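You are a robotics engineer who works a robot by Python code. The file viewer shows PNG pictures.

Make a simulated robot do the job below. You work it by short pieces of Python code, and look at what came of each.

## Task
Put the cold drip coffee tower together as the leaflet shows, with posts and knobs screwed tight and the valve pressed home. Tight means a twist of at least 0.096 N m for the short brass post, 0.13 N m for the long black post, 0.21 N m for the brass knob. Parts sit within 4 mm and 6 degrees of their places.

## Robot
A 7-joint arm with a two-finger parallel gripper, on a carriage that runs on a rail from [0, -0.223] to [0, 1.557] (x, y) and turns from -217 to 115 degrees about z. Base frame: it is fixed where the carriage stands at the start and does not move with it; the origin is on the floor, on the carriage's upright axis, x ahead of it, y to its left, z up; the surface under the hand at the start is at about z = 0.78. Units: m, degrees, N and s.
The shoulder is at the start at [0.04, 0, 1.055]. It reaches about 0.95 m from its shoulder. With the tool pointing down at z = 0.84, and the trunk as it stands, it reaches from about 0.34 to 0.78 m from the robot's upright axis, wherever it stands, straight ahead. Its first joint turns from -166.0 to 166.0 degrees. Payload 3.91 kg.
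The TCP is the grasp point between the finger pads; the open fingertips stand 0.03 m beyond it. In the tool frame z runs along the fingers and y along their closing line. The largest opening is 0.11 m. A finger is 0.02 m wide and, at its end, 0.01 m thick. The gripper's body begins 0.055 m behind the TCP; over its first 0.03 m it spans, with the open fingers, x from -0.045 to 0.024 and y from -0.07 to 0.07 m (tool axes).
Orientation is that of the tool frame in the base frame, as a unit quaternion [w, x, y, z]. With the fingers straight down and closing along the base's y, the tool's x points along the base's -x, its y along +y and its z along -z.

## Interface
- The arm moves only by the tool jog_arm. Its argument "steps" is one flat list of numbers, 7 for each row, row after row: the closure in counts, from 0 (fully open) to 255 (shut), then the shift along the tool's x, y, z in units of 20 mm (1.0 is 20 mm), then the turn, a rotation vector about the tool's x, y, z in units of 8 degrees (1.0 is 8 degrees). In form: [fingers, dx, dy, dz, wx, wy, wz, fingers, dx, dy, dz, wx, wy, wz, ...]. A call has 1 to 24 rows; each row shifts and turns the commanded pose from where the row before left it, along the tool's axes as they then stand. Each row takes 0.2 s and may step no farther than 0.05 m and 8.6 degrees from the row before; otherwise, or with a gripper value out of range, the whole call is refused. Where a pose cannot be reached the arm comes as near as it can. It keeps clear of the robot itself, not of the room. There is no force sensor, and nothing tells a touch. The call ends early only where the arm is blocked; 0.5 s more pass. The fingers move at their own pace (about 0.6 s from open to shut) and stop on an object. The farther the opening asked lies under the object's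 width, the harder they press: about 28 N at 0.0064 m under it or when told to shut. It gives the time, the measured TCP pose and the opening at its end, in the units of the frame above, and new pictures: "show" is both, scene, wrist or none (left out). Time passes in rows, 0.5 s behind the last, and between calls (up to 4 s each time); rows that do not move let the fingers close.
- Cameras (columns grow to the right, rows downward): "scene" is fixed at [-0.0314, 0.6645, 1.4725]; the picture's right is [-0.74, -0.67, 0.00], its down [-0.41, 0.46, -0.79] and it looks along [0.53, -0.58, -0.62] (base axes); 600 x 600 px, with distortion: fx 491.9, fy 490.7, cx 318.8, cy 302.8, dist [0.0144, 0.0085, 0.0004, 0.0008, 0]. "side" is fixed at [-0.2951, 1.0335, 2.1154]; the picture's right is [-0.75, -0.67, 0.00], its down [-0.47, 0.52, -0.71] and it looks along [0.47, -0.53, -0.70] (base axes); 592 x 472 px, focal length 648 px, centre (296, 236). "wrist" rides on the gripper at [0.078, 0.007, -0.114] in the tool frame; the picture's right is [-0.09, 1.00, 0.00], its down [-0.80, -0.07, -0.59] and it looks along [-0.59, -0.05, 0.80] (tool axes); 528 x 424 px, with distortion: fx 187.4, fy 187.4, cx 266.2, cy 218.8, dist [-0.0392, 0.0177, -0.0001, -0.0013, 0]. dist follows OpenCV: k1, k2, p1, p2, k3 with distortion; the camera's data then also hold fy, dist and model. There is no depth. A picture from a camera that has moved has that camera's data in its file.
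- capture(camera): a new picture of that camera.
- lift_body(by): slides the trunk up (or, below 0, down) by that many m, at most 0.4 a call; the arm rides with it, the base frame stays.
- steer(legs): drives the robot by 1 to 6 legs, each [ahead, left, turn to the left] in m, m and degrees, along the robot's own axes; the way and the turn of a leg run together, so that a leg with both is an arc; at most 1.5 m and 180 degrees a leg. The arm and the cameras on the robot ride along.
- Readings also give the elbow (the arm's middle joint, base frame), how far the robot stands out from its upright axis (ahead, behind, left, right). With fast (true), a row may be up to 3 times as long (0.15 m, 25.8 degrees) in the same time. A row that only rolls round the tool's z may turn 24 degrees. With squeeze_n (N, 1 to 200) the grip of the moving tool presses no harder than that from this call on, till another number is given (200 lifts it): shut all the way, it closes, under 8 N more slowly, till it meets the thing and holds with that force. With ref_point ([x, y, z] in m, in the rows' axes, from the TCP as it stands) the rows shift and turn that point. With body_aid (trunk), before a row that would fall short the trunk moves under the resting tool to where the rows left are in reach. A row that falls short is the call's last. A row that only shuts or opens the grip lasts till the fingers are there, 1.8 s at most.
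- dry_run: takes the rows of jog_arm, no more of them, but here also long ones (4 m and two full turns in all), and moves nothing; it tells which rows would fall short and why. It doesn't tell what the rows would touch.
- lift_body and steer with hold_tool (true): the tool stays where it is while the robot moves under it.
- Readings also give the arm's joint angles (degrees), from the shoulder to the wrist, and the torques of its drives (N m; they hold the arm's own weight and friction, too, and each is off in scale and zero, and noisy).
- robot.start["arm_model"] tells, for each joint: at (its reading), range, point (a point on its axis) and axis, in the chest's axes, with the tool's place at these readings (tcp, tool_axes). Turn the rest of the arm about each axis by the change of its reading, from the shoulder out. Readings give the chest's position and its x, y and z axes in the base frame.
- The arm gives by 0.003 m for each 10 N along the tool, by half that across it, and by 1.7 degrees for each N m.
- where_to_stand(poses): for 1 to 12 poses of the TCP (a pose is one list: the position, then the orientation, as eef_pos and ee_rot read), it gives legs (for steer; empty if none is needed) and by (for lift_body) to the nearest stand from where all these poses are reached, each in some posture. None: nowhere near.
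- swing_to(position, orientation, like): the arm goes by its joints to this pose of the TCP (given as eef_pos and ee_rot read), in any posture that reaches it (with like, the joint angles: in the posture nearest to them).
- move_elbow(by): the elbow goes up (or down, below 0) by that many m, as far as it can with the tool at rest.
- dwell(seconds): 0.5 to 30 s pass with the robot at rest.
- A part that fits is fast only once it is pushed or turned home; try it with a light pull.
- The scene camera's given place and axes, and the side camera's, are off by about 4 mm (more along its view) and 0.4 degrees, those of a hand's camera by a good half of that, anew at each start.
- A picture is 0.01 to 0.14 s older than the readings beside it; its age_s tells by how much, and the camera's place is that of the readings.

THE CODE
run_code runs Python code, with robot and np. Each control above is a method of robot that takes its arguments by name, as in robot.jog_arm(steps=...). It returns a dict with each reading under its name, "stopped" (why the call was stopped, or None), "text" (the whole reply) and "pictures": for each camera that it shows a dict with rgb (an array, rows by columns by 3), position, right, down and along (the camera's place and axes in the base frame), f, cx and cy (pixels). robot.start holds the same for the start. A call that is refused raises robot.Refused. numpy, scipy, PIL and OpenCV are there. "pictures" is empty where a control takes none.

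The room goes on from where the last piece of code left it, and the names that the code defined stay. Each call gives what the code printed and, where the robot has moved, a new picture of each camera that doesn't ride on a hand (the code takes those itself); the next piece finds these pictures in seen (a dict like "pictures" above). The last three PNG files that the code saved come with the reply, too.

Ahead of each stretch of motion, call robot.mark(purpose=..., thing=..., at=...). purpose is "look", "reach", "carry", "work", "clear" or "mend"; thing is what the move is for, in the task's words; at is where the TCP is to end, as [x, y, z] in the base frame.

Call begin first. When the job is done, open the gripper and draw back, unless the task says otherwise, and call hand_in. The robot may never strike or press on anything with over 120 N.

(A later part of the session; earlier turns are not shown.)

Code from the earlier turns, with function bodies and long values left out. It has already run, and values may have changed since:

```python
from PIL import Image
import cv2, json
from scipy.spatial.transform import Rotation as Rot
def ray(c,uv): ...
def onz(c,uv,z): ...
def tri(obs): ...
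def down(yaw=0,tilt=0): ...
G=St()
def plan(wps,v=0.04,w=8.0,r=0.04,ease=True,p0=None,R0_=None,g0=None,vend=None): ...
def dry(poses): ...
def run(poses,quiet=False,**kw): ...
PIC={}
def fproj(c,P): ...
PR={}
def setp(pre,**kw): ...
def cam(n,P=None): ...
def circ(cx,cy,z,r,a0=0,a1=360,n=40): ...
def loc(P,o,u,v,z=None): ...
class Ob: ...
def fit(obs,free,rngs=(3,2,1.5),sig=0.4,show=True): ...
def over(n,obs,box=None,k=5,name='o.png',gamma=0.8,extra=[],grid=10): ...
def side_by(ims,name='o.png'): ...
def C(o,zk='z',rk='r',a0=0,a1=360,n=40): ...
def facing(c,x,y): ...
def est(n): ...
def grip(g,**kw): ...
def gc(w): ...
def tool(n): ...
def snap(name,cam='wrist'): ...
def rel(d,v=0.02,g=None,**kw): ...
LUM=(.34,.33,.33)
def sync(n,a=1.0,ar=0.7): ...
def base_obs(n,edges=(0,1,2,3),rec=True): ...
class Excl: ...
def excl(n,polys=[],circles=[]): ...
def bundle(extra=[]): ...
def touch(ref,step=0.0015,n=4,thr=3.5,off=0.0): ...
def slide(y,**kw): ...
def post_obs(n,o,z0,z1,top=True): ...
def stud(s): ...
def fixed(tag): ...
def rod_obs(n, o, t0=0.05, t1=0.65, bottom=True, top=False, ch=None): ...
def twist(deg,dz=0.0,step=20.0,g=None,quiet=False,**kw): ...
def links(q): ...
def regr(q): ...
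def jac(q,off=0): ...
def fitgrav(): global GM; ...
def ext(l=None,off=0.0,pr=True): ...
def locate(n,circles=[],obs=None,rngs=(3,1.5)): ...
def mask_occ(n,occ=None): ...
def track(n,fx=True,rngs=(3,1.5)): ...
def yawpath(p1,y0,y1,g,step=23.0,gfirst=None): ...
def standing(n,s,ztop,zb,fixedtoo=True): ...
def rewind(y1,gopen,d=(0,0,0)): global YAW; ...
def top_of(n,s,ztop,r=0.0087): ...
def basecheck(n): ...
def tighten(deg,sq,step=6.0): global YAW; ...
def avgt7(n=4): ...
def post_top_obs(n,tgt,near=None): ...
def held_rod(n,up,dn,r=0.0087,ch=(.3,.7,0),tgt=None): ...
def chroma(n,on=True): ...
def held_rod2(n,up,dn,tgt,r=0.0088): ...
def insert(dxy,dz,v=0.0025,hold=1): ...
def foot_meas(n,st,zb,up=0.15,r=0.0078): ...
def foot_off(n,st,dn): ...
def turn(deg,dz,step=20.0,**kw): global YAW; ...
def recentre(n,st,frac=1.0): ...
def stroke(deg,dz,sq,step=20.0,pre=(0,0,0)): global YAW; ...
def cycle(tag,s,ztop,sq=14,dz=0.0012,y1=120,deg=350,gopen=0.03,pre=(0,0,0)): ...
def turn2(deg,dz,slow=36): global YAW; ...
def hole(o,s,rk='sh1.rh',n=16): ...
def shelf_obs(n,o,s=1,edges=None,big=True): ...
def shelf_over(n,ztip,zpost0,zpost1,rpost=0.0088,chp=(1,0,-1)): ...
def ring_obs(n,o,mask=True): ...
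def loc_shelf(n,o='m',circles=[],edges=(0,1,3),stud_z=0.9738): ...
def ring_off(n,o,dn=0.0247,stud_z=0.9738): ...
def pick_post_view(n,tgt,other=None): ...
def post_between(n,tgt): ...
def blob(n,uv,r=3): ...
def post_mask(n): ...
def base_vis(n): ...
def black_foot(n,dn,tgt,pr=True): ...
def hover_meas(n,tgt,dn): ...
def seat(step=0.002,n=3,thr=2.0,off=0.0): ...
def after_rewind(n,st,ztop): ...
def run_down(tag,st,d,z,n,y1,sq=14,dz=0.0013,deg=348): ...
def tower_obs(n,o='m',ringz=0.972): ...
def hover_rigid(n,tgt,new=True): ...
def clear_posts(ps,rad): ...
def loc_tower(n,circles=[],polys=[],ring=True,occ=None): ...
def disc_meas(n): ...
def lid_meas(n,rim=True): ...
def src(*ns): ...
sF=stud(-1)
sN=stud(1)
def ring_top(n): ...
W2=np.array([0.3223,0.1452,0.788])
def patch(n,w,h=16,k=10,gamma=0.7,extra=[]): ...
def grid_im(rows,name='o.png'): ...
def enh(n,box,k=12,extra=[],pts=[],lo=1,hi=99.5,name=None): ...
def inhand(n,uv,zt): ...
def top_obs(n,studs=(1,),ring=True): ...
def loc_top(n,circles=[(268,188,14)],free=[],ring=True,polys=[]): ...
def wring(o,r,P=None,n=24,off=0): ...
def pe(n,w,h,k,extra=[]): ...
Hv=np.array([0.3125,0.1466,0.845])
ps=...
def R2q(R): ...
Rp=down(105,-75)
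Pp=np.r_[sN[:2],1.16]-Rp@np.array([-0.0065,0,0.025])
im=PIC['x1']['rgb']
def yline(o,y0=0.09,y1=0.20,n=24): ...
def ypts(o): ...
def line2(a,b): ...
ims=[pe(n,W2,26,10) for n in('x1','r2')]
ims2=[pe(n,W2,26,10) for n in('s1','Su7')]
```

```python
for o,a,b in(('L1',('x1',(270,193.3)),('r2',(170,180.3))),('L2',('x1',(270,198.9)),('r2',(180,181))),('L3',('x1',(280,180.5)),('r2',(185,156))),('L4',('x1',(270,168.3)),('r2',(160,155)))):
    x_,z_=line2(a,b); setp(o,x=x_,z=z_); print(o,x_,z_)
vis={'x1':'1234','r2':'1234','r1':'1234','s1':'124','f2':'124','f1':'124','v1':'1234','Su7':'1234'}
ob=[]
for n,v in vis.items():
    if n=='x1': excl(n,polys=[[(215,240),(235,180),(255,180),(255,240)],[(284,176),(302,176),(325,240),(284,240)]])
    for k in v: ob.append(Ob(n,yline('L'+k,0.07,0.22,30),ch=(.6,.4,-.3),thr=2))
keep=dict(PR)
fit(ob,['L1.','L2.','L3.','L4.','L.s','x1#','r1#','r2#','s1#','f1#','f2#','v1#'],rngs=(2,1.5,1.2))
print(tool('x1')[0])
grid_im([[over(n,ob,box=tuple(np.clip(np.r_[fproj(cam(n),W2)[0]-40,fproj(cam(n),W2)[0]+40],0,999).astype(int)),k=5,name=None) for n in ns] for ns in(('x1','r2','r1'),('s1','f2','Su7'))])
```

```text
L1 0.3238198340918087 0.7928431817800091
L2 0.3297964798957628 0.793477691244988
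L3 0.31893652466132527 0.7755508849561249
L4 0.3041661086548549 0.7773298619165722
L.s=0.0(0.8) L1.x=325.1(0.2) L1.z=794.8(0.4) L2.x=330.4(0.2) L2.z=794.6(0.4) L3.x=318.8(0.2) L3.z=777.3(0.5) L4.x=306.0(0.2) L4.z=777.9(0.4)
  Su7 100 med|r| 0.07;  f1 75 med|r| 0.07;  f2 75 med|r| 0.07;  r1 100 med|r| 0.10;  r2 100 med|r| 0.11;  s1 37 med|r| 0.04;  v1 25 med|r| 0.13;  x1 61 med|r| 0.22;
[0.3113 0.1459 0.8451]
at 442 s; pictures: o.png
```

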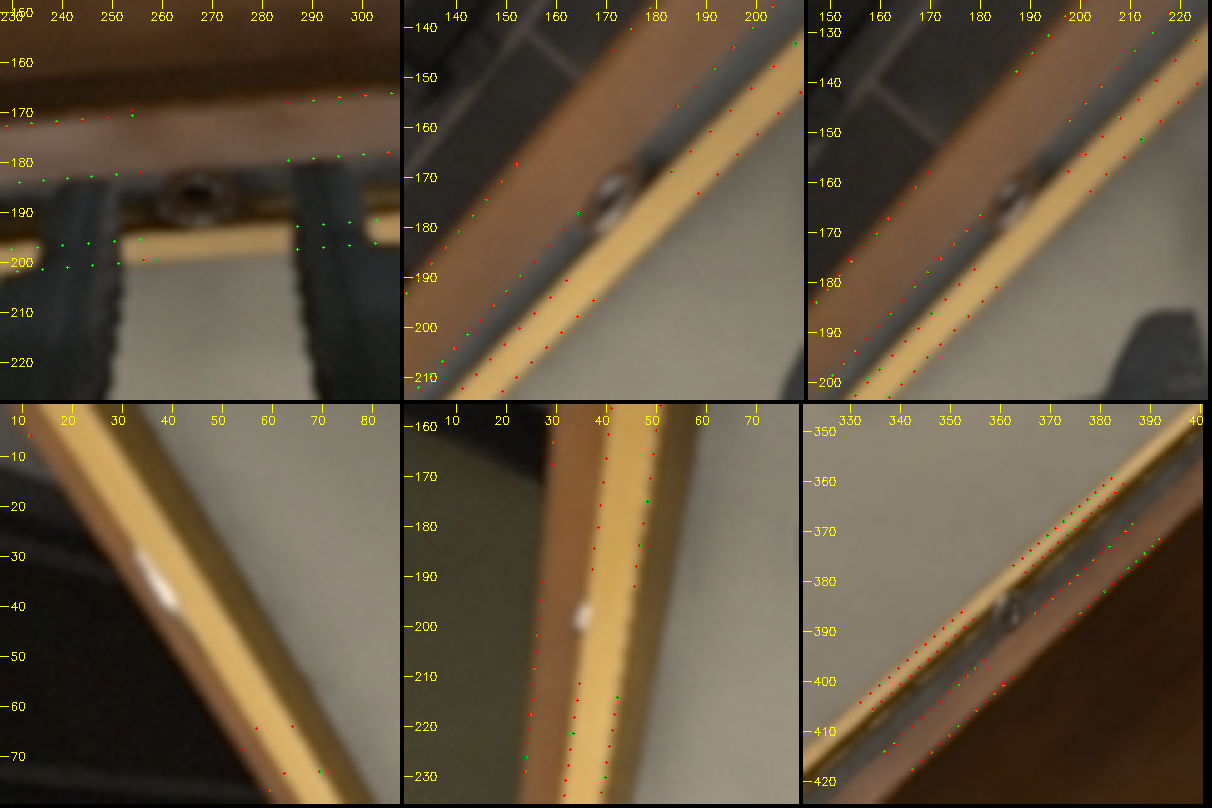

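```python
Wc,rs=tri([(cam('x1'),(266.9,187.4)),(cam('r2'),(170.6,174)),(cam('r1'),(185.8,163.7)),(cam('Su7'),(361.5,386.2))]); print(Wc,rs)
wy=onz(cam('x1'),(266.9,187.4),0.7875)[0]; print(wy)
d=np.array([0.3135,wy[1],0.828])-tool('x1')[0]; print(d)
run(plan([(G.p+d,None,gc(0.025))],v=0.01)); ext(); snap('x2')
def loc_rim(n):
    excl(n,polys=[[(215,240),(235,180),(256,180),(256,240)],[(281,176),(302,176),(325,240),(281,240)]])
    ob=[Ob(n,yline('L'+k,0.03,0.27,40),ch=(.6,.4,-.3),thr=2) for k in '1234']; fit(ob,[n+'#'],rngs=(3,1.5,1.2)); pt,Rt=tool(n)
    tip=pt+Rt@[-0.01,0,0.03]; print('tool',pt,'est',est(n)[0],'yaw',Rot.from_matrix(Rt@down(0).T).as_rotvec(degrees=True),'gap to rim %.1f'%((PR['L1.x']-tip[0])*1e3),'tip z %.4f'%tip[2]); return ob
ob=loc_rim('x2'); setp('w2',x=wy[0],y=wy[1],z=wy[2],t=np.radians(76))
side_by([enh('x2',(245,170,292,220),11),enh('x2',(245,170,292,220),11,extra=[wring('w2',.008),wring('w2',.004,n=12)])])
```

```text
[0.3216 0.1445 0.7856] [array([ 0.7, -0.5]), array([0.3, 0.8]), array([0.4, 0.2]), array([ 0.5, -0. ])]
[0.3212 0.1438 0.7875]
[ 0.0022 -0.0021 -0.0171]
t 443.8 p [0.3131 0.1453 0.8278] err mm [-1.6  0.8 -0.1] rot err [0.   0.11 0.11] w 0.0264 stop None
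   q [-39.2, 26.9, -15.7, 143.7, 34.7, 12.6, -9.3] tau [-1.1, -17.62, -1.18, -3.24, -0.21, 0.19, -0.03] xy [-0.0014, 0.021, -0.5] chest z 1.0552
   Fext [-0.1  0.3 -1. ] t7 0.038 d [-0.38 -0.03 -0.37 -0.28 -0.17  0.08]

  x2 110 med|r| 0.21;
tool [0.3139 0.1446 0.8275] est [0.3139 0.1451 0.8274] yaw [-0.0027  0.3039 -0.0535] gap to rim 1.3 tip z 0.7975
at 444 s; pictures: scene, side, o.png
```

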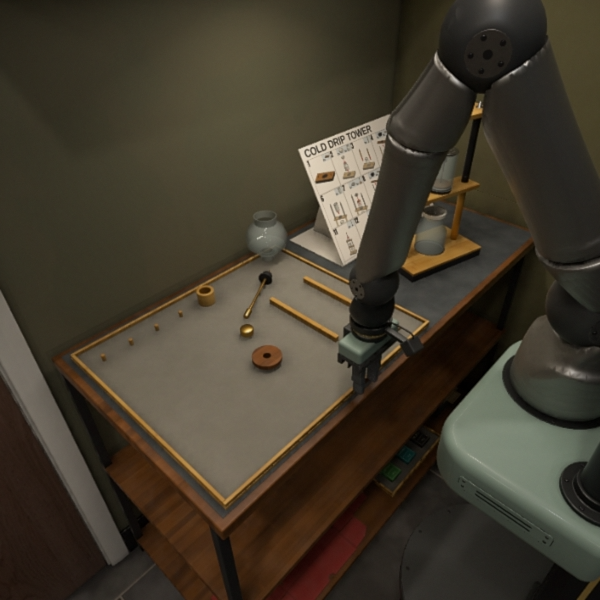

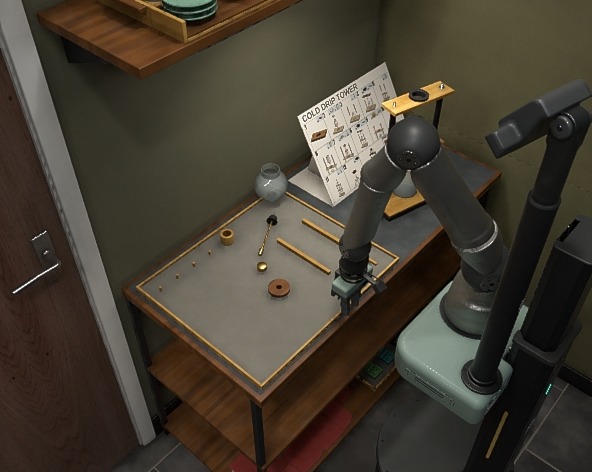

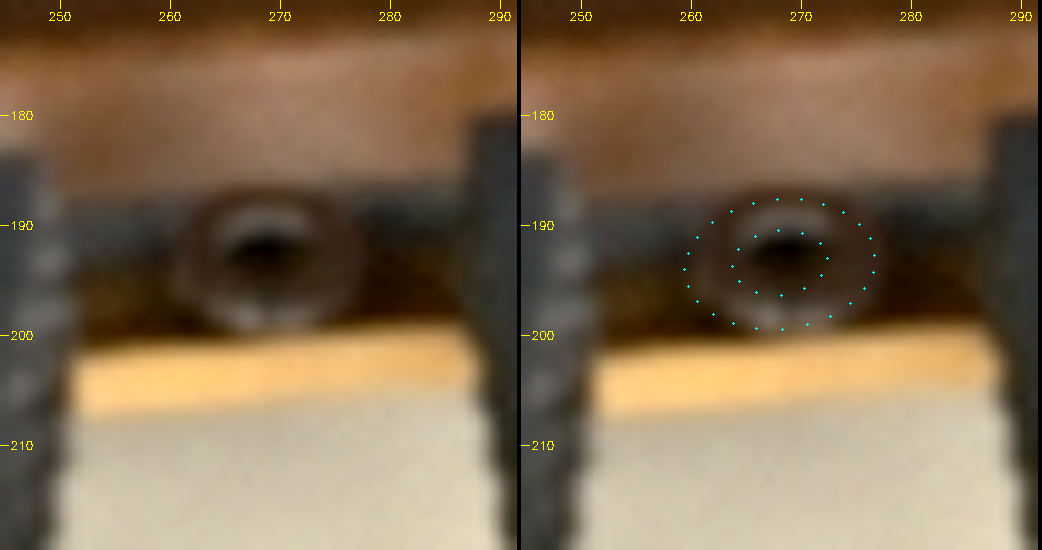

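```python
insert((0,0),0.006,v=0.0012,hold=0); F,_=ext()
if F[2]<2.5:
    run(plan([(G.p+[0.0005,-0.0002,-0.0095],None,None)],v=0.003)); ext()
snap('x3'); ob=loc_rim('x3')
side_by([enh('x3',(245,175,292,225),11),enh('x3',(245,175,292,225),11,extra=[wring('w2',.008),wring('w2',.004,n=12)]+[np.array([tool('x3')[0]+tool('x3')[1]@[x,y*G.last['width']/2,z] for x,z in [(-.01,z) for z in np.linspace(0.01,.03,11)]+[(x,.03) for x in np.linspace(-.01,.01,11)] for y in(-1,1)])])])
```

```text
t 445.3 p [0.315  0.144  0.8254] err mm [ 0.3 -0.5  3.5] rot err [ 0.   -0.11  0.  ] w 0.0252 stop None
   q [-38.7, 27.2, -15.2, 143.7, 35.0, 12.0, -9.5] tau [-0.14, -10.26, 0.48, -2.47, 0.05, -0.05, -0.11] xy [-0.0014, 0.021, -0.5] chest z 1.0555
   Fext [-2.1 -2.4 25. ] t7 -0.041 d [ 0.58  6.85  1.24  0.47  0.09 -0.16]

  x3 110 med|r| 0.20;
tool [0.314  0.1466 0.8266] est [0.3151 0.1454 0.8257] yaw [-0.0226  0.0074 -0.0558] gap to rim 1.1 tip z 0.7966
at 445 s; pictures: scene, side, o.png
```

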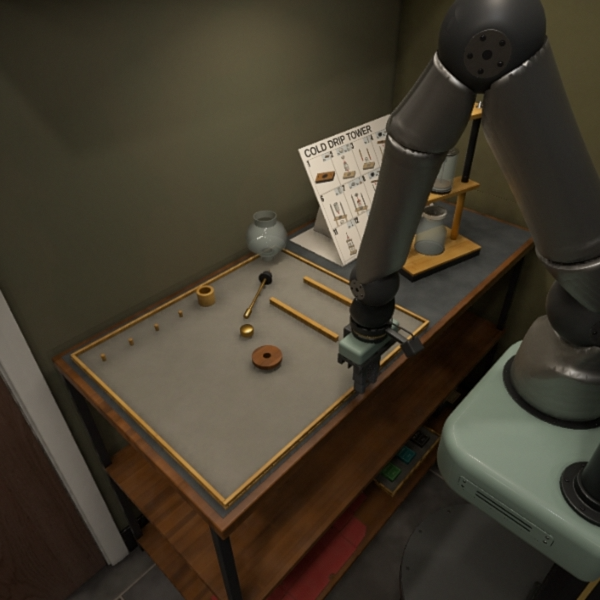

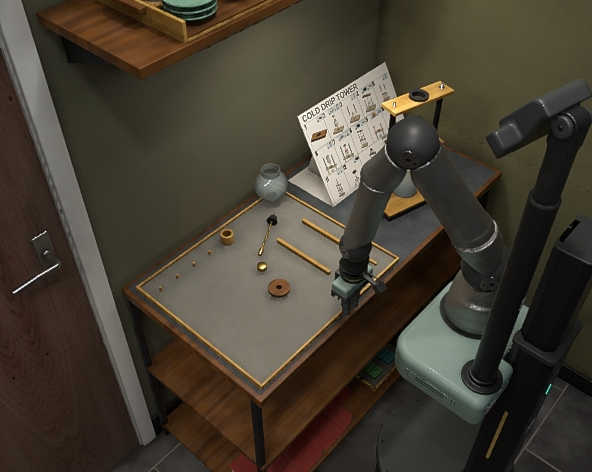

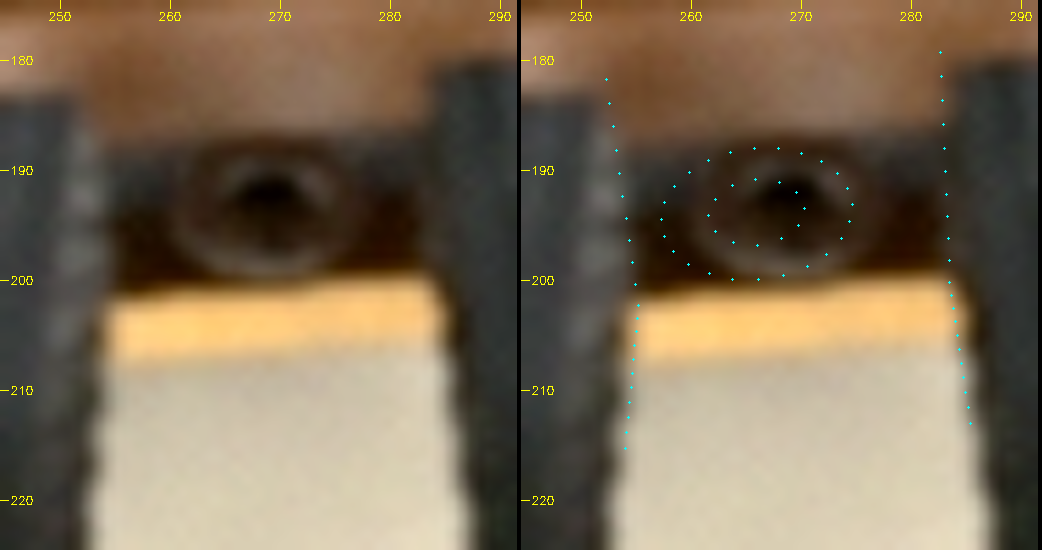

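```python
robot.mark(purpose='mend',thing='washer',at=[0.3125,0.144,0.812])
p0=G.p.copy()
run([(p0+[0,0,0.003],G.R.copy(),G.g),(p0+[-0.0005,0,0.0052],G.R.copy(),G.g),(p0+[-0.0024,0,0.0052],G.R.copy(),G.g),(p0+[-0.0026,0,0.0045],G.R.copy(),G.g)]+[(p0+[-0.0026,0,z],G.R.copy(),G.g) for z in(0.0035,0.0025,0.0015)]); F,_=ext()
snap('x4'); ob=loc_rim('x4')
def fing(n): 
    pt,Rt=tool(n); return np.array([pt+Rt@[x,y*PIC[n]['width']/2,z] for x,z in [(-.01,z) for z in np.linspace(0.01,.03,11)]+[(x,.03) for x in np.linspace(-.01,.01,11)] for y in(-1,1)])
side_by([enh('x4',(245,175,292,225),11),enh('x4',(245,175,292,225),11,extra=[fing('x4')])])
```

```text
t 447.0 p [0.3115 0.1445 0.8245] err mm [-0.6 -0.   1.1] rot err [-0.11  0.11  0.11] w 0.0252 stop None
   q [-38.2, 27.2, -14.5, 144.1, 35.3, 11.7, -9.8] tau [-0.03, -17.05, -0.24, -3.66, -0.09, 0.1, -0.07] xy [-0.0014, 0.021, -0.5] chest z 1.0552
   Fext [-0.9 -1.4  2.6] t7 -0.002 d [ 0.69  0.55  0.46 -0.85 -0.05 -0.01]

  x4 106 med|r| 0.17;
tool [0.3115 0.1436 0.8248] est [0.3115 0.1442 0.8239] yaw [ 0.0094  0.3296 -0.0257] gap to rim 3.7 tip z 0.7947
at 447 s; pictures: scene, side, o.png
```

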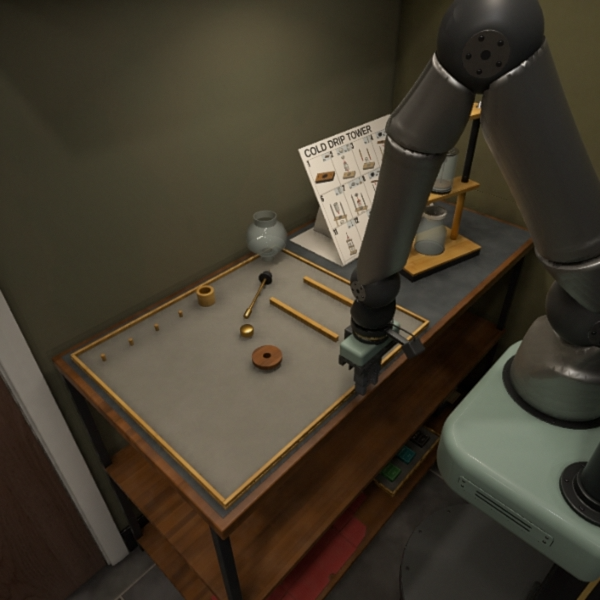

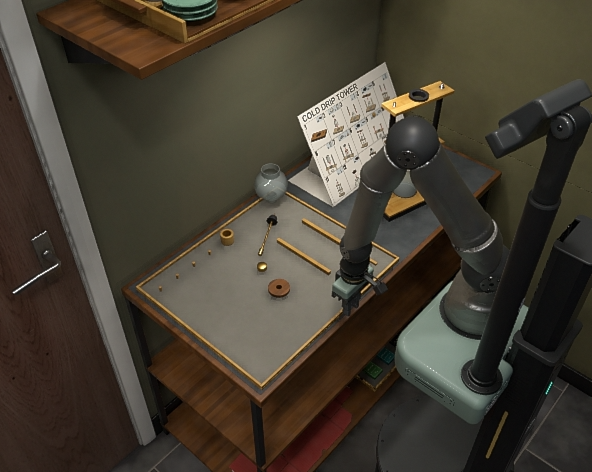

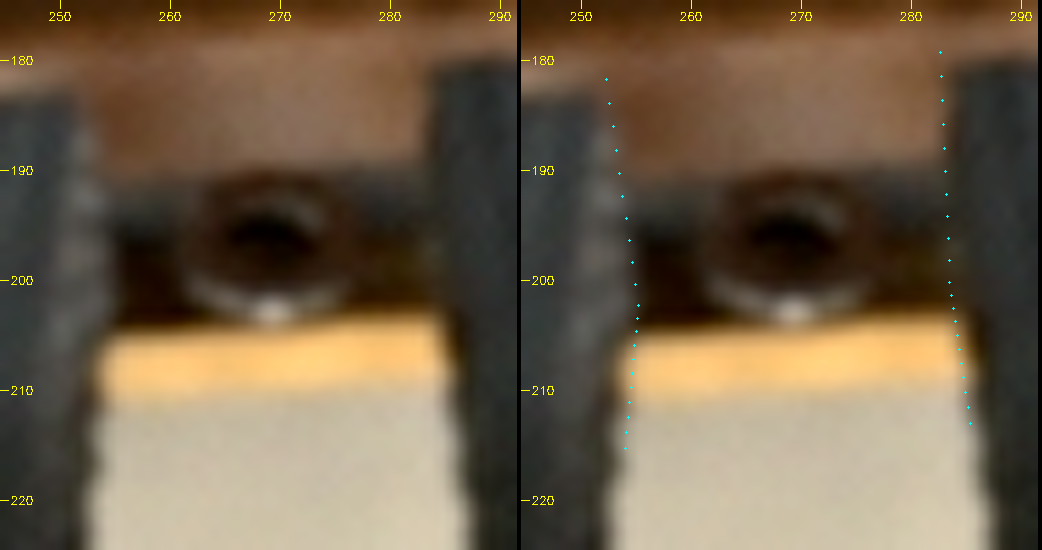

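```python
insert((0,0),0.003,v=0.001,hold=0); F,_=ext()
if F[2]<4.5:
    robot.mark(purpose='reach',thing='washer',at=[0.3135,0.144,0.812])
    run(plan([(G.p+[0.0018,0.0003,-0.0092],None,None)],v=0.0025)); ext()
snap('x5'); ob=loc_rim('x5')
side_by([enh('x5',(245,175,292,225),11),enh('x5',(245,175,292,225),11,extra=[fing('x5'),wring('w2',.008)])])
```

```text
t 448.2 p [0.3112 0.145  0.8202] err mm [-0.9  0.5 -0.2] rot err [-0.11  0.11  0.11] w 0.0252 stop None
   q [-37.3, 27.9, -13.5, 144.0, 35.7, 11.0, -10.2] tau [-0.34, -17.11, -0.46, -3.07, -0.02, 0.13, -0.14] xy [-0.0014, 0.021, -0.5] chest z 1.0552
   Fext [-0.5 -0.7  2.6] t7 -0.071 d [ 0.38  0.69  0.19 -0.34  0.02  0.02]
t 449.2 p [0.3142 0.1463 0.8113] err mm [0.3 1.5 0.1] rot err [-0.11  0.11  0.11] w 0.0252 stop None
   q [-35.1, 29.5, -11.2, 143.5, 36.6, 9.5, -11.3] tau [-0.09, -18.17, -0.09, -2.82, -0.01, 0.03, -0.14] xy [-0.0014, 0.021, -0.5] chest z 1.0552
   Fext [-0.5 -0.7  1.4] t7 -0.071 d [ 0.63  0.18  0.4  -0.29  0.03 -0.08]

  x5 100 med|r| 0.23;
tool [0.3136 0.1457 0.8126] est [0.3144 0.1461 0.8117] yaw [-0.0909  0.3373 -0.0666] gap to rim 1.6 tip z 0.7825
at 449 s; pictures: scene, side, o.png
```

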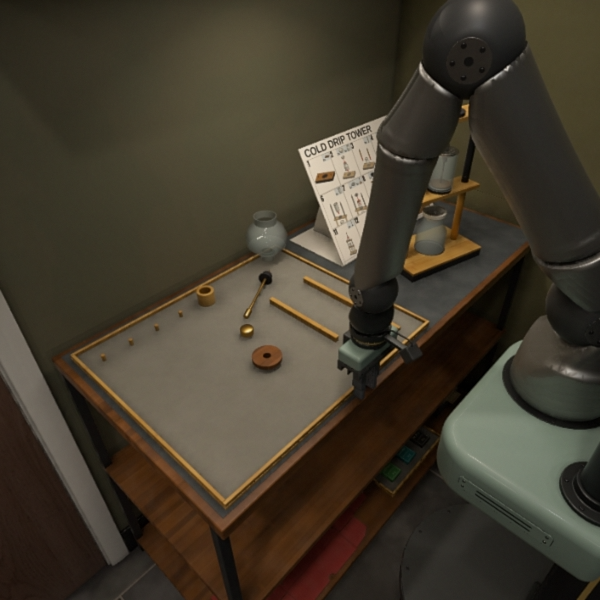

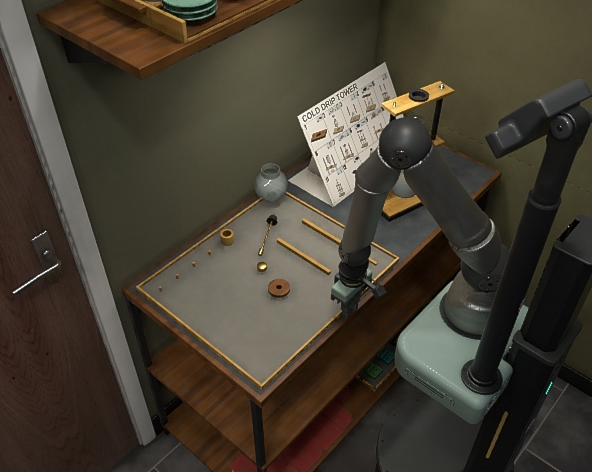

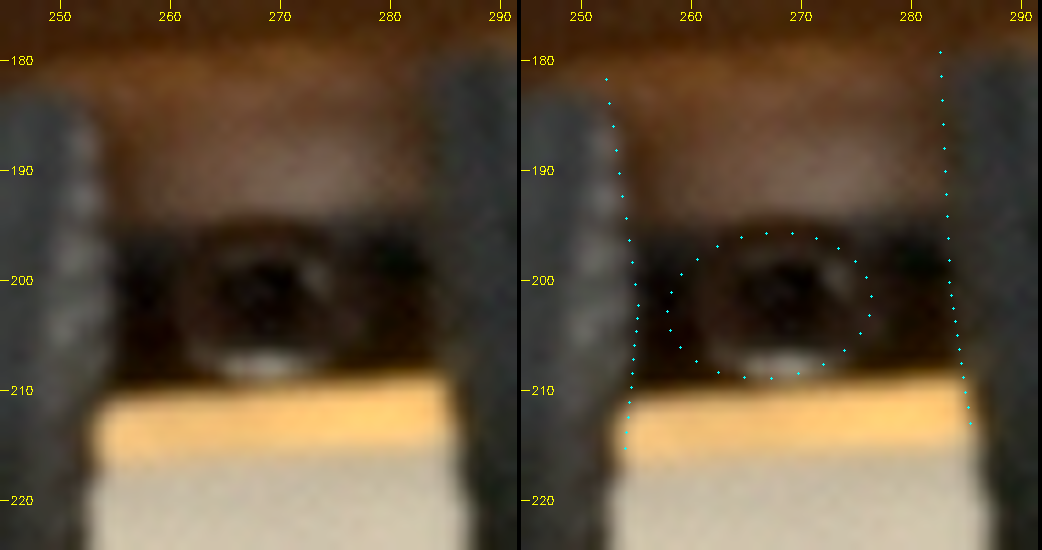

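```python
run([(G.p+[0.0006,0,0],G.R.copy(),G.g)]); ext(); snap('x6'); loc_rim('x6')
grip(255,squeeze_n=12); ext(); snap('x7'); loc_rim('x7')
side_by([enh('x6',(245,175,292,225),11,extra=[fing('x6')]),enh('x7',(245,175,292,225),11)])
```

```text
t 449.6 p [0.3142 0.1455 0.8115] err mm [-0.3  0.7  0.3] rot err [-0.11  0.11  0.11] w 0.0252 stop None
   q [-35.3, 29.6, -11.3, 143.4, 36.6, 9.6, -11.1] tau [-1.34, -17.85, -0.86, -3.65, -0.14, 0.04, -0.02] xy [-0.0014, 0.021, -0.5] chest z 1.0552
   Fext [-1.5 -0.8  2. ] t7 0.048 d [-0.62  0.5  -0.35 -1.16 -0.1  -0.07]

  x6 100 med|r| 0.22;
tool [0.3138 0.1463 0.8116] est [0.3141 0.146  0.811 ] yaw [ 0.0042  0.2735 -0.0396] gap to rim 1.4 tip z 0.7816
t 450.5 p [0.3152 0.1458 0.8106] err mm [ 0.7  1.  -0.6] rot err [-0.11  0.11  0.11] w 0.0144 stop None
   q [-35.1, 29.7, -11.1, 143.4, 36.7, 9.4, -11.2] tau [-1.3, -18.53, -0.24, -2.97, -0.09, 0.15, -0.04] xy [-0.0014, 0.021, -0.5] chest z 1.0552
   Fext [-0.2 -1.2  0.1] t7 0.028 d [-0.58 -0.1   0.25 -0.47 -0.05  0.04]

  x7 108 med|r| 0.23;
tool [0.3134 0.1463 0.812 ] est [0.3146 0.1462 0.8113] yaw [-0.0271  0.2943 -0.0584] gap to rim 1.8 tip z 0.7820
at 451 s; pictures: scene, side, o.png
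```

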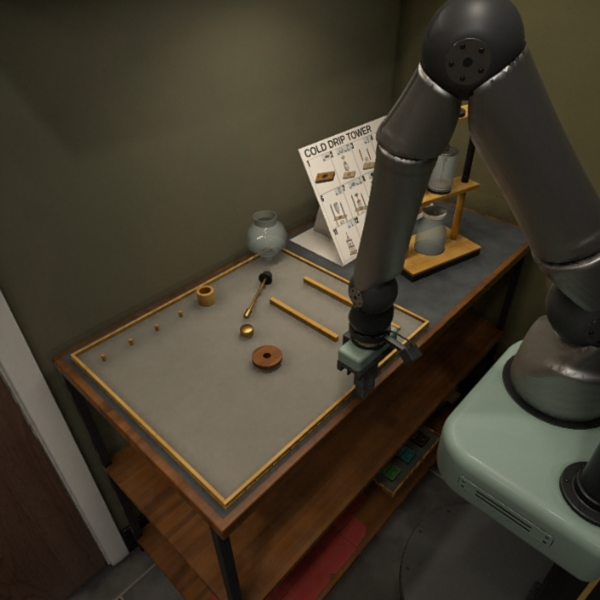

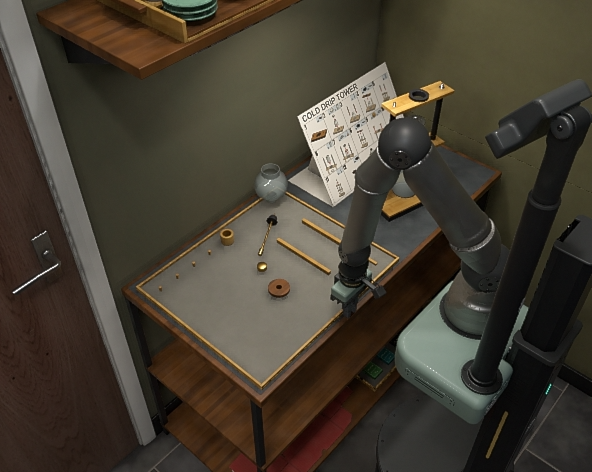

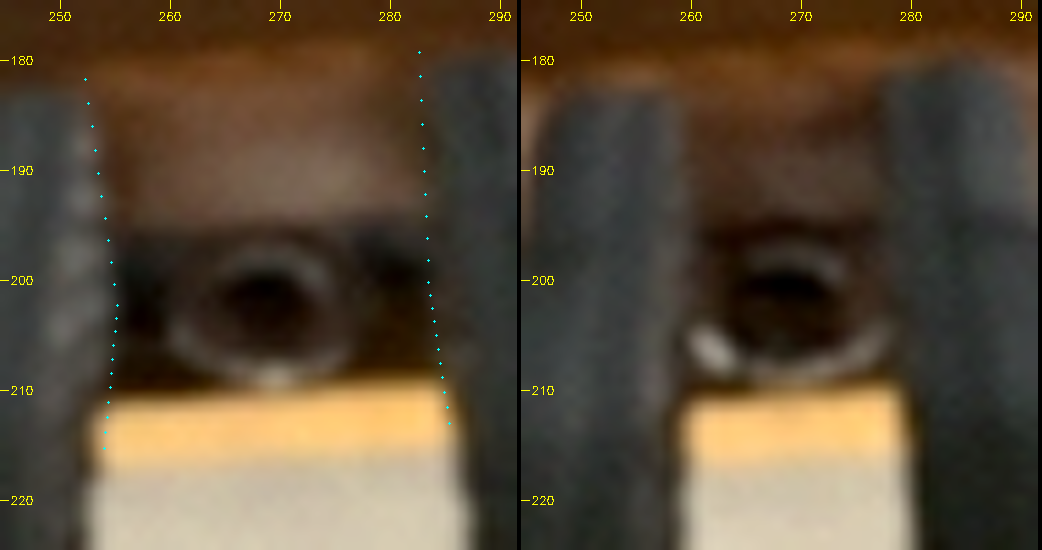

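```python
pt,Rt=tool('x7'); wc=onz(cam('x7'),(269.2,202.2),0.7870)[0]; WIN2=Rt.T@(wc-pt); print(wc,WIN2)
Rp=down(105,-76); Pp=np.r_[sN[:2],1.152+0.0065]-Rp@WIN2; print(Pp)
ps=plan([(G.p+[-0.002,0,0.03],None,255),([0.335,0.135,0.92],down(5),None),([0.43,0.0,1.13],down(60,-35),None),(Pp+[-0.012,0.05,0.04],Rp,None),(Pp+[0,0,0.028],Rp,None),(Pp,Rp,None)],v=0.04,w=8,r=0.04)
print(len(ps)); [print(p_.round(3),end=' ') for p_,_,_ in ps]; dry(ps)
```

```text
[0.3213 0.1463 0.787 ] [-0.008  0.     0.025]
[ 0.4951 -0.2306  1.1723]
23
[0.314 0.145 0.825] [0.316 0.143 0.854] [0.327 0.138 0.892] [0.339 0.128 0.926] [0.35  0.114 0.953] [0.362 0.097 0.979] [0.374 0.08  1.005] [0.385 0.063 1.031] [0.397 0.047 1.057] [0.409 0.03  1.084] [0.421 0.013 1.109] [ 0.431 -0.008  1.13 ] [ 0.439 -0.029  1.143] [ 0.446 -0.053  1.154] [ 0.453 -0.077  1.165] [ 0.46  -0.101  1.176] [ 0.467 -0.125  1.187] [ 0.474 -0.149  1.198] [ 0.481 -0.173  1.207] [ 0.489 -0.204  1.207] [ 0.495 -0.228  1.197] [ 0.495 -0.231  1.18 ] [ 0.495 -0.231  1.172] DRY 23 every row is in reach
at 451 s; pictures: scene, side
```

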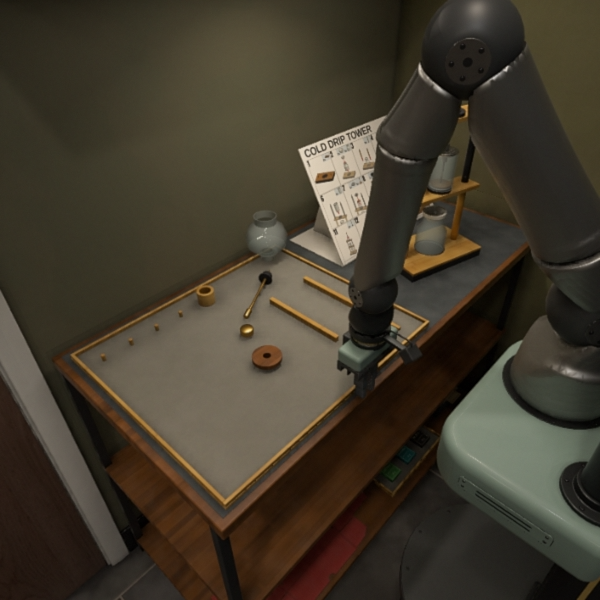

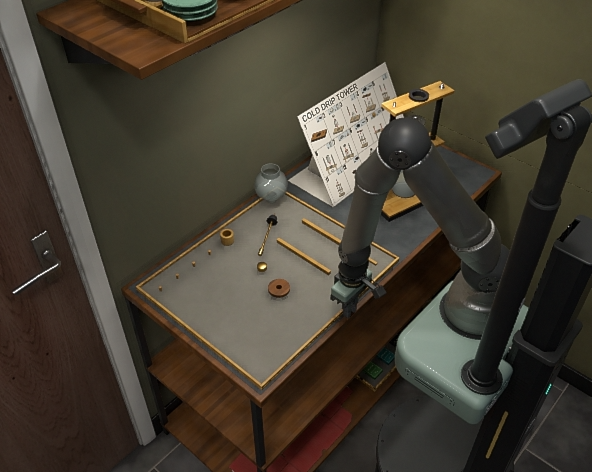

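```python
robot.mark(purpose='carry',thing='washer',at=(Pp-[0,0,0.014]).tolist())
run(ps); ext(); snap('x8'); fixed('x8'); print(G.last['elbow'])
im=PIC['x8']['rgb']; Image.fromarray(cv2.resize(im,None,fx=2,fy=2,interpolation=cv2.INTER_CUBIC)).save('p.png')
pt,Rt=tool('x8'); wc=pt+Rt@WIN2
exw=[circ(*wc,.008),circ(*wc,.004,n=12),circ(*sN[:2],1.152,.003,n=12)]
side_by([enh('x8',(245,175,292,225),11),enh('x8',(245,175,292,225),11,extra=exw),enh('Sx8',(405,95,440,130),14,extra=exw)])
```

```text
t 455.5 p [ 0.4945 -0.232   1.1739] err mm [-0.6 -1.4  1.6] rot err [ 0.15 -0.08 -0.08] w 0.0144 stop None
   q [-35.3, 14.7, -48.9, 118.9, -87.7, 52.8, -52.7] tau [-0.22, -12.72, -2.01, -9.06, -0.83, 0.6, -0.08] xy [-0.0014, 0.021, -0.5] chest z 1.0547
   Fext [-1.2  0.4  0.4] t7 -0.036 d [ 0.5   0.46  0.4  -0.39  0.02 -0.15]
[0.1536, 0.0636, 1.4169]
at 456 s; pictures: scene, side, p.png, o.png
```

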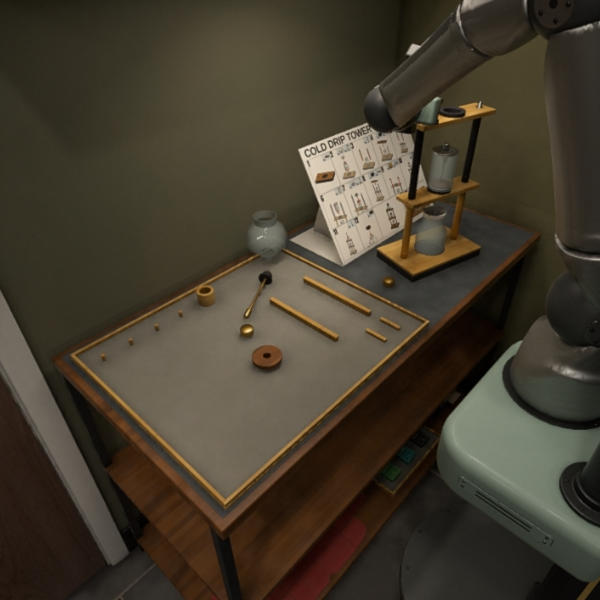

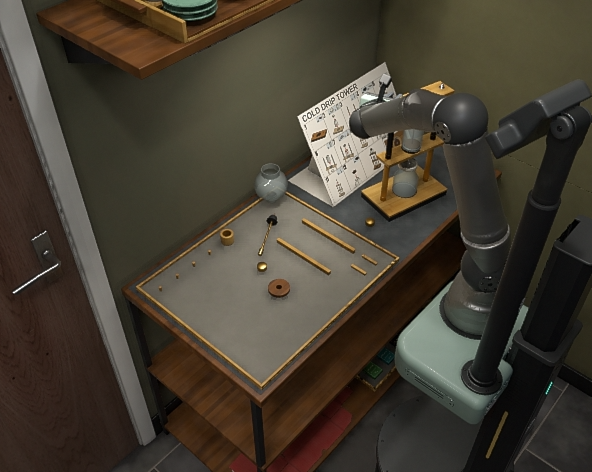

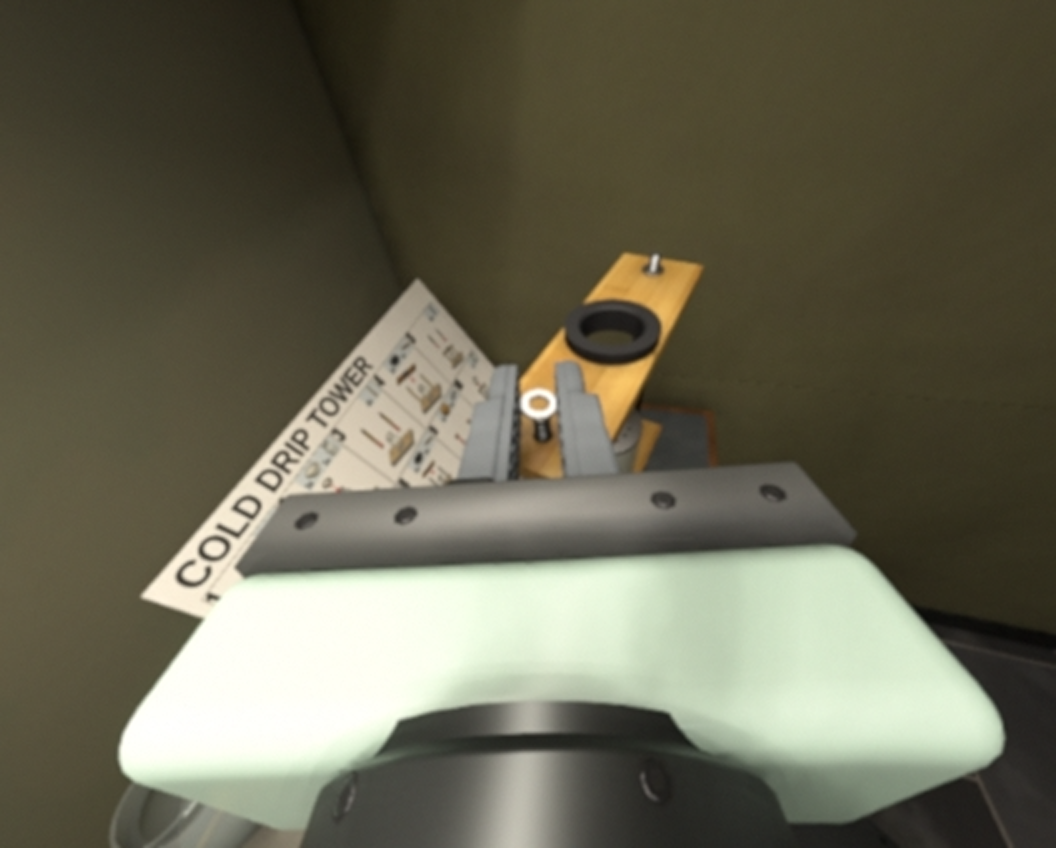

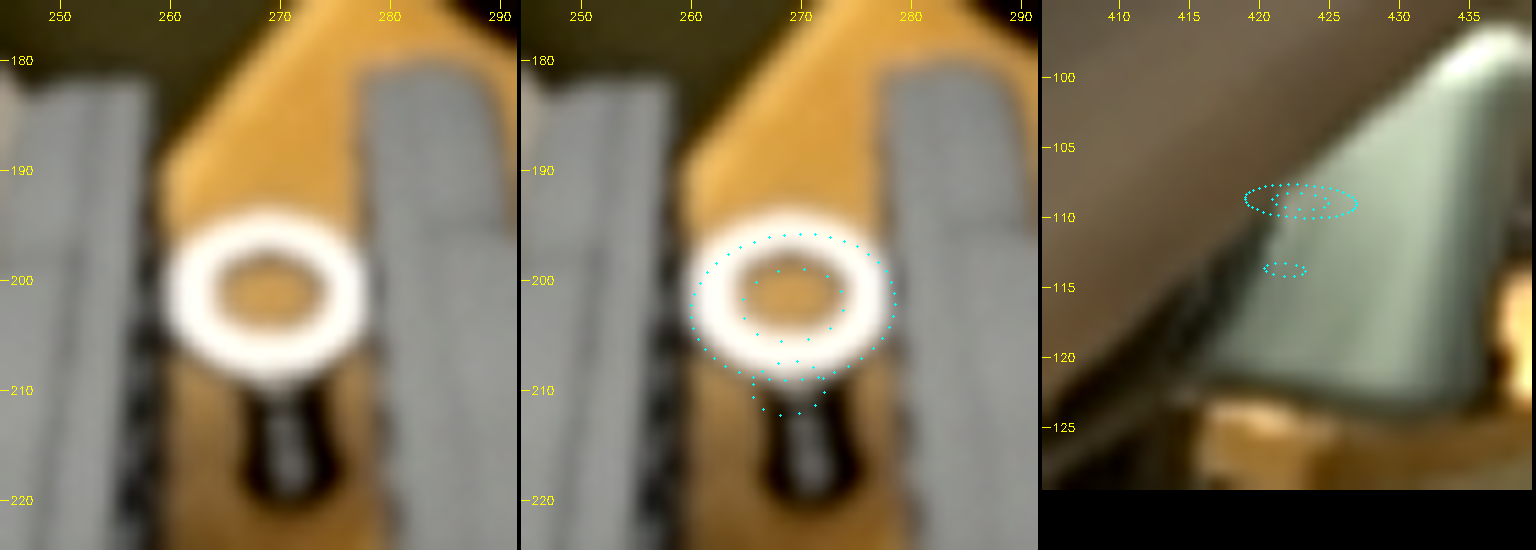

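```python
def loc_top2(n,hole=True):
    PIC[n]['m'][:]=0
    excl(n,polys=[[(228,242),(243,180),(260,180),(260,242)],[(276,178),(294,178),(312,240),(279,240)],[(100,250),(143,246),(398,229),(440,270),(528,424),(0,424)]],circles=[(269,201,11)])
    ob=top_obs(n)
    if hole:
        ob+=[Ob(n,lambda P,c:circ(*loc(P,'ts',0,.085),.00475,facing(c,*sN[:2])-110,facing(c,*sN[:2])+110,14),ch=LUM,thr=2,w=1.5)]
    fit(ob,[n+'#'],rngs=(3,2,1.5)); pt,Rt=tool(n); print(n,'tool',pt,'est',est(n)[0]); return ob
ob=loc_top2('x8')
n='x8'; pt,Rt=tool(n); wc=pt+Rt@WIN2
setp('hw',x=wc[0],y=wc[1],z=wc[2]+0.001,r=.0082,ri=.0042); ow=[Ob(n,C('hw'),ch=(0,0,1),thr=2,mask=False),Ob(n,C('hw','z','ri',n=20),ch=(0,0,1),thr=2,mask=False)]
fit(ow,['hw.x','hw.y','hw.r','hw.ri'],rngs=(2,1.5)); print('washer',wc,'fit',PR['hw.x'],PR['hw.y'],'to stud',(sN[:2]-[PR['hw.x'],PR['hw.y']])*1e3,(sN[:2]-wc[:2])*1e3)
exs=[circ(*sN[:2],1.152,.003,n=12),circ(*sF[:2],1.152,.003,n=12),circ(*sN[:2],1.1394,.003,n=12)]
side_by([over(n,ob+ow,box=(245,120,360,240),k=7,extra=exs,name=None),over(n,ob+ow,box=(255,190,285,230),k=18,extra=exs,name=None)])
```

```text
x8 87 med|r| 0.09;
x8 tool [ 0.4946 -0.2302  1.1748] est [ 0.4942 -0.2314  1.1743]
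hw.x=500.5(0.1) hw.y=-252.2(0.1) hw.r=8.0(0.1) hw.ri=4.6(0.1)
  x8 60 med|r| 0.24;
washer [ 0.5003 -0.2518  1.161 ] fit 0.5004882858923324 -0.2522079325412543 to stud [0.3541 0.0643] [ 0.5406 -0.3791]
at 456 s; pictures: o.png
```

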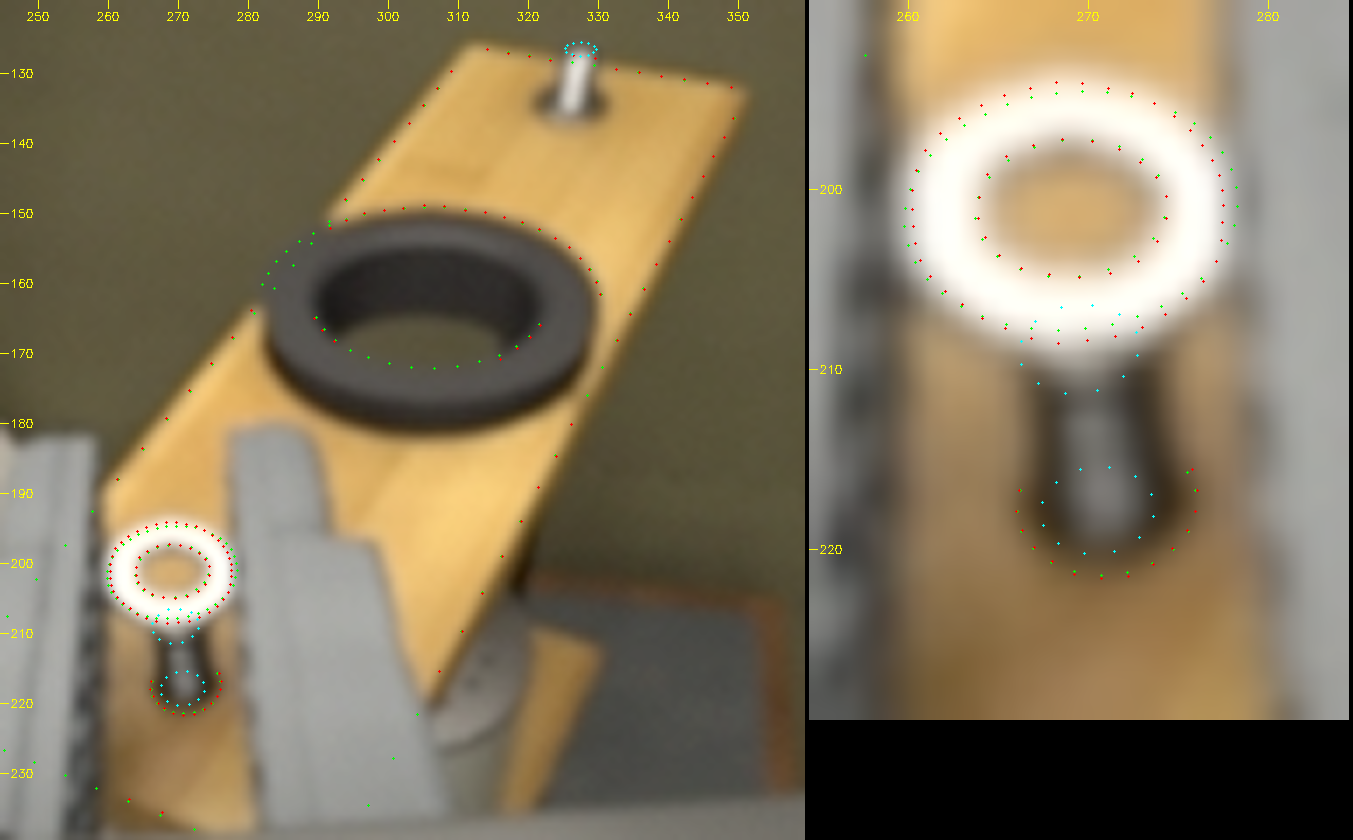

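```python
p1=G.p+[0.0004,-0.0001,0]
run([(p1-[0,0,z],G.R.copy(),255) for z in(.002,.0045,.0065,.008,.009,.010,.011,.012)]); ext(); snap('x9')
ob=loc_top2('x9',hole=False); pt,Rt=tool('x9'); wc=pt+Rt@WIN2; print('washer',wc,'to stud',(sN[:2]-wc[:2])*1e3)
side_by([enh('x9',(250,185,290,225),13),enh('x9',(250,185,290,225),13,extra=exs)])
```

```text
t 457.2 p [ 0.4931 -0.2311  1.1602] err mm [-2.4 -0.4 -0.1] rot err [ 0.09 -0.12 -0.26] w 0.0144 stop None
   q [-34.7, 16.4, -48.7, 119.7, -88.4, 52.0, -50.1] tau [-1.64, -13.85, -1.21, -8.0, -0.98, 0.34, -0.11] xy [-0.0014, 0.021, -0.5] chest z 1.0547
   Fext [-0.9 -2.3  1.1] t7 -0.065 d [-0.92 -0.05  1.49  0.5  -0.17 -0.45]

  x9 78 med|r| 0.10;
x9 tool [ 0.495  -0.2309  1.1613] est [ 0.4937 -0.2309  1.1601]
washer [ 0.5007 -0.2525  1.1475] to stud [0.1415 0.345 ]
at 457 s; pictures: scene, side, o.png
```

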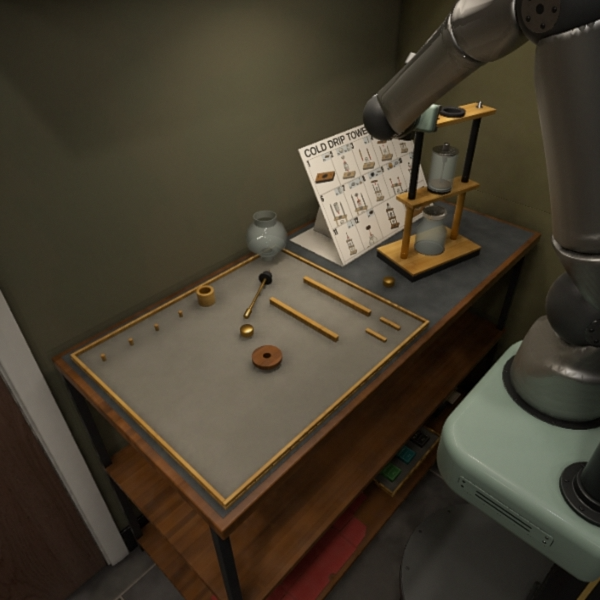

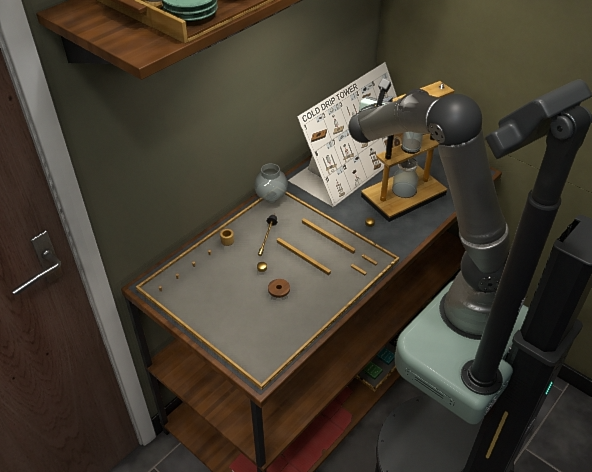

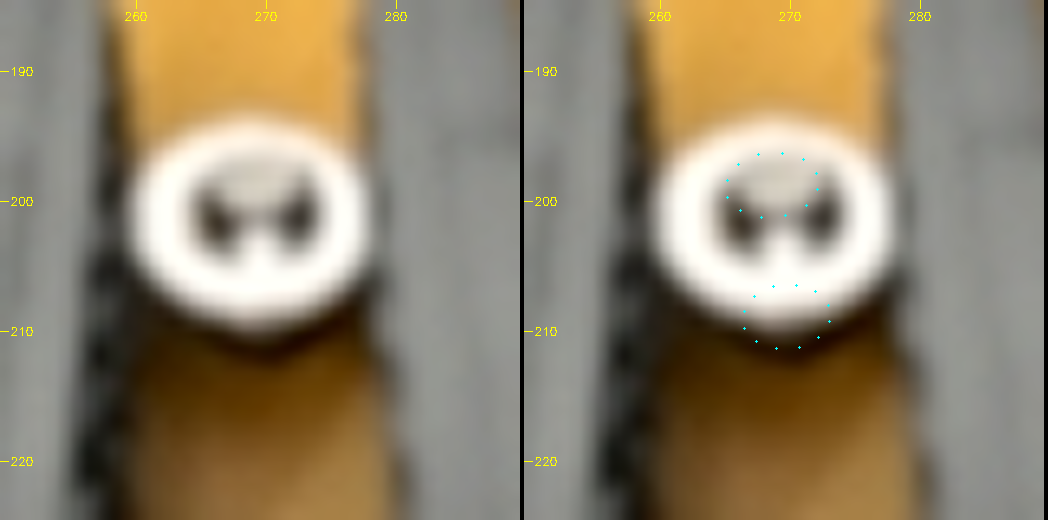

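```python
insert((0,0.0002),0.0036,v=0.0012,hold=0); ext()
robot.mark(purpose='clear',thing='washer',at=(G.p+[0,0.03,0.03]).tolist())
grip(gc(0.03)); snap('x10')
def hand_grid(nw,nf,zs=(-0.085,-0.11,-0.14,-0.17,-0.205),xs=(-0.068,)):
    pt,Rt=tool(nw); P_=[]
    for z in zs:
        P_+=[pt+Rt@[x,0,z] for x in np.arange(-0.08,0.001,0.01)]
    return np.array(P_)
ims=[]
for nw,nf in(('u1','Su1'),('u1','Du1'),('v3','Sv3'),('v3','Dv3')):
    u=fproj(cam(nf),tool(nw)[0]+[0,0,0.13])[0].round().astype(int); h=75 if nf[0]=='S' else 50
    ims.append(over(nf,[],box=(u[0]-h,u[1]-h,u[0]+h,u[1]+h),k=4 if nf[0]=='S' else 6,gamma=0.55,extra=[hand_grid(nw,nf)],name=None))
grid_im([ims[:2],ims[2:]]); enh('x10',(250,185,290,225),13,name='p.png');
```

```text
t 458.2 p [ 0.4949 -0.2309  1.158 ] err mm [-0.6 -0.4  1.3] rot err [ 0.03 -0.08 -0.19] w 0.0144 stop None
   q [-34.6, 16.8, -48.6, 119.9, -88.6, 51.9, -49.5] tau [-1.45, -12.5, -0.96, -7.54, -0.61, 0.03, -0.01] xy [-0.0014, 0.021, -0.5] chest z 1.0547
   Fext [-1.6 -1.7  3.6] t7 0.034 d [-0.73  1.32  1.81  0.93  0.19 -0.77]
t 458.8 p [ 0.4952 -0.2312  1.1578] err mm [-0.3 -0.7  1.1] rot err [-0.36 -0.18 -0.25] w 0.0306 stop None
   q [-34.6, 17.0, -48.5, 119.8, -88.7, 52.0, -49.4] tau [-1.12, -13.62, -2.0, -6.28, -0.48, 0.3, 0.02] xy [-0.0014, 0.0211, -0.5] chest z 1.0547
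at 459 s; pictures: scene, side, o.png, p.png
```

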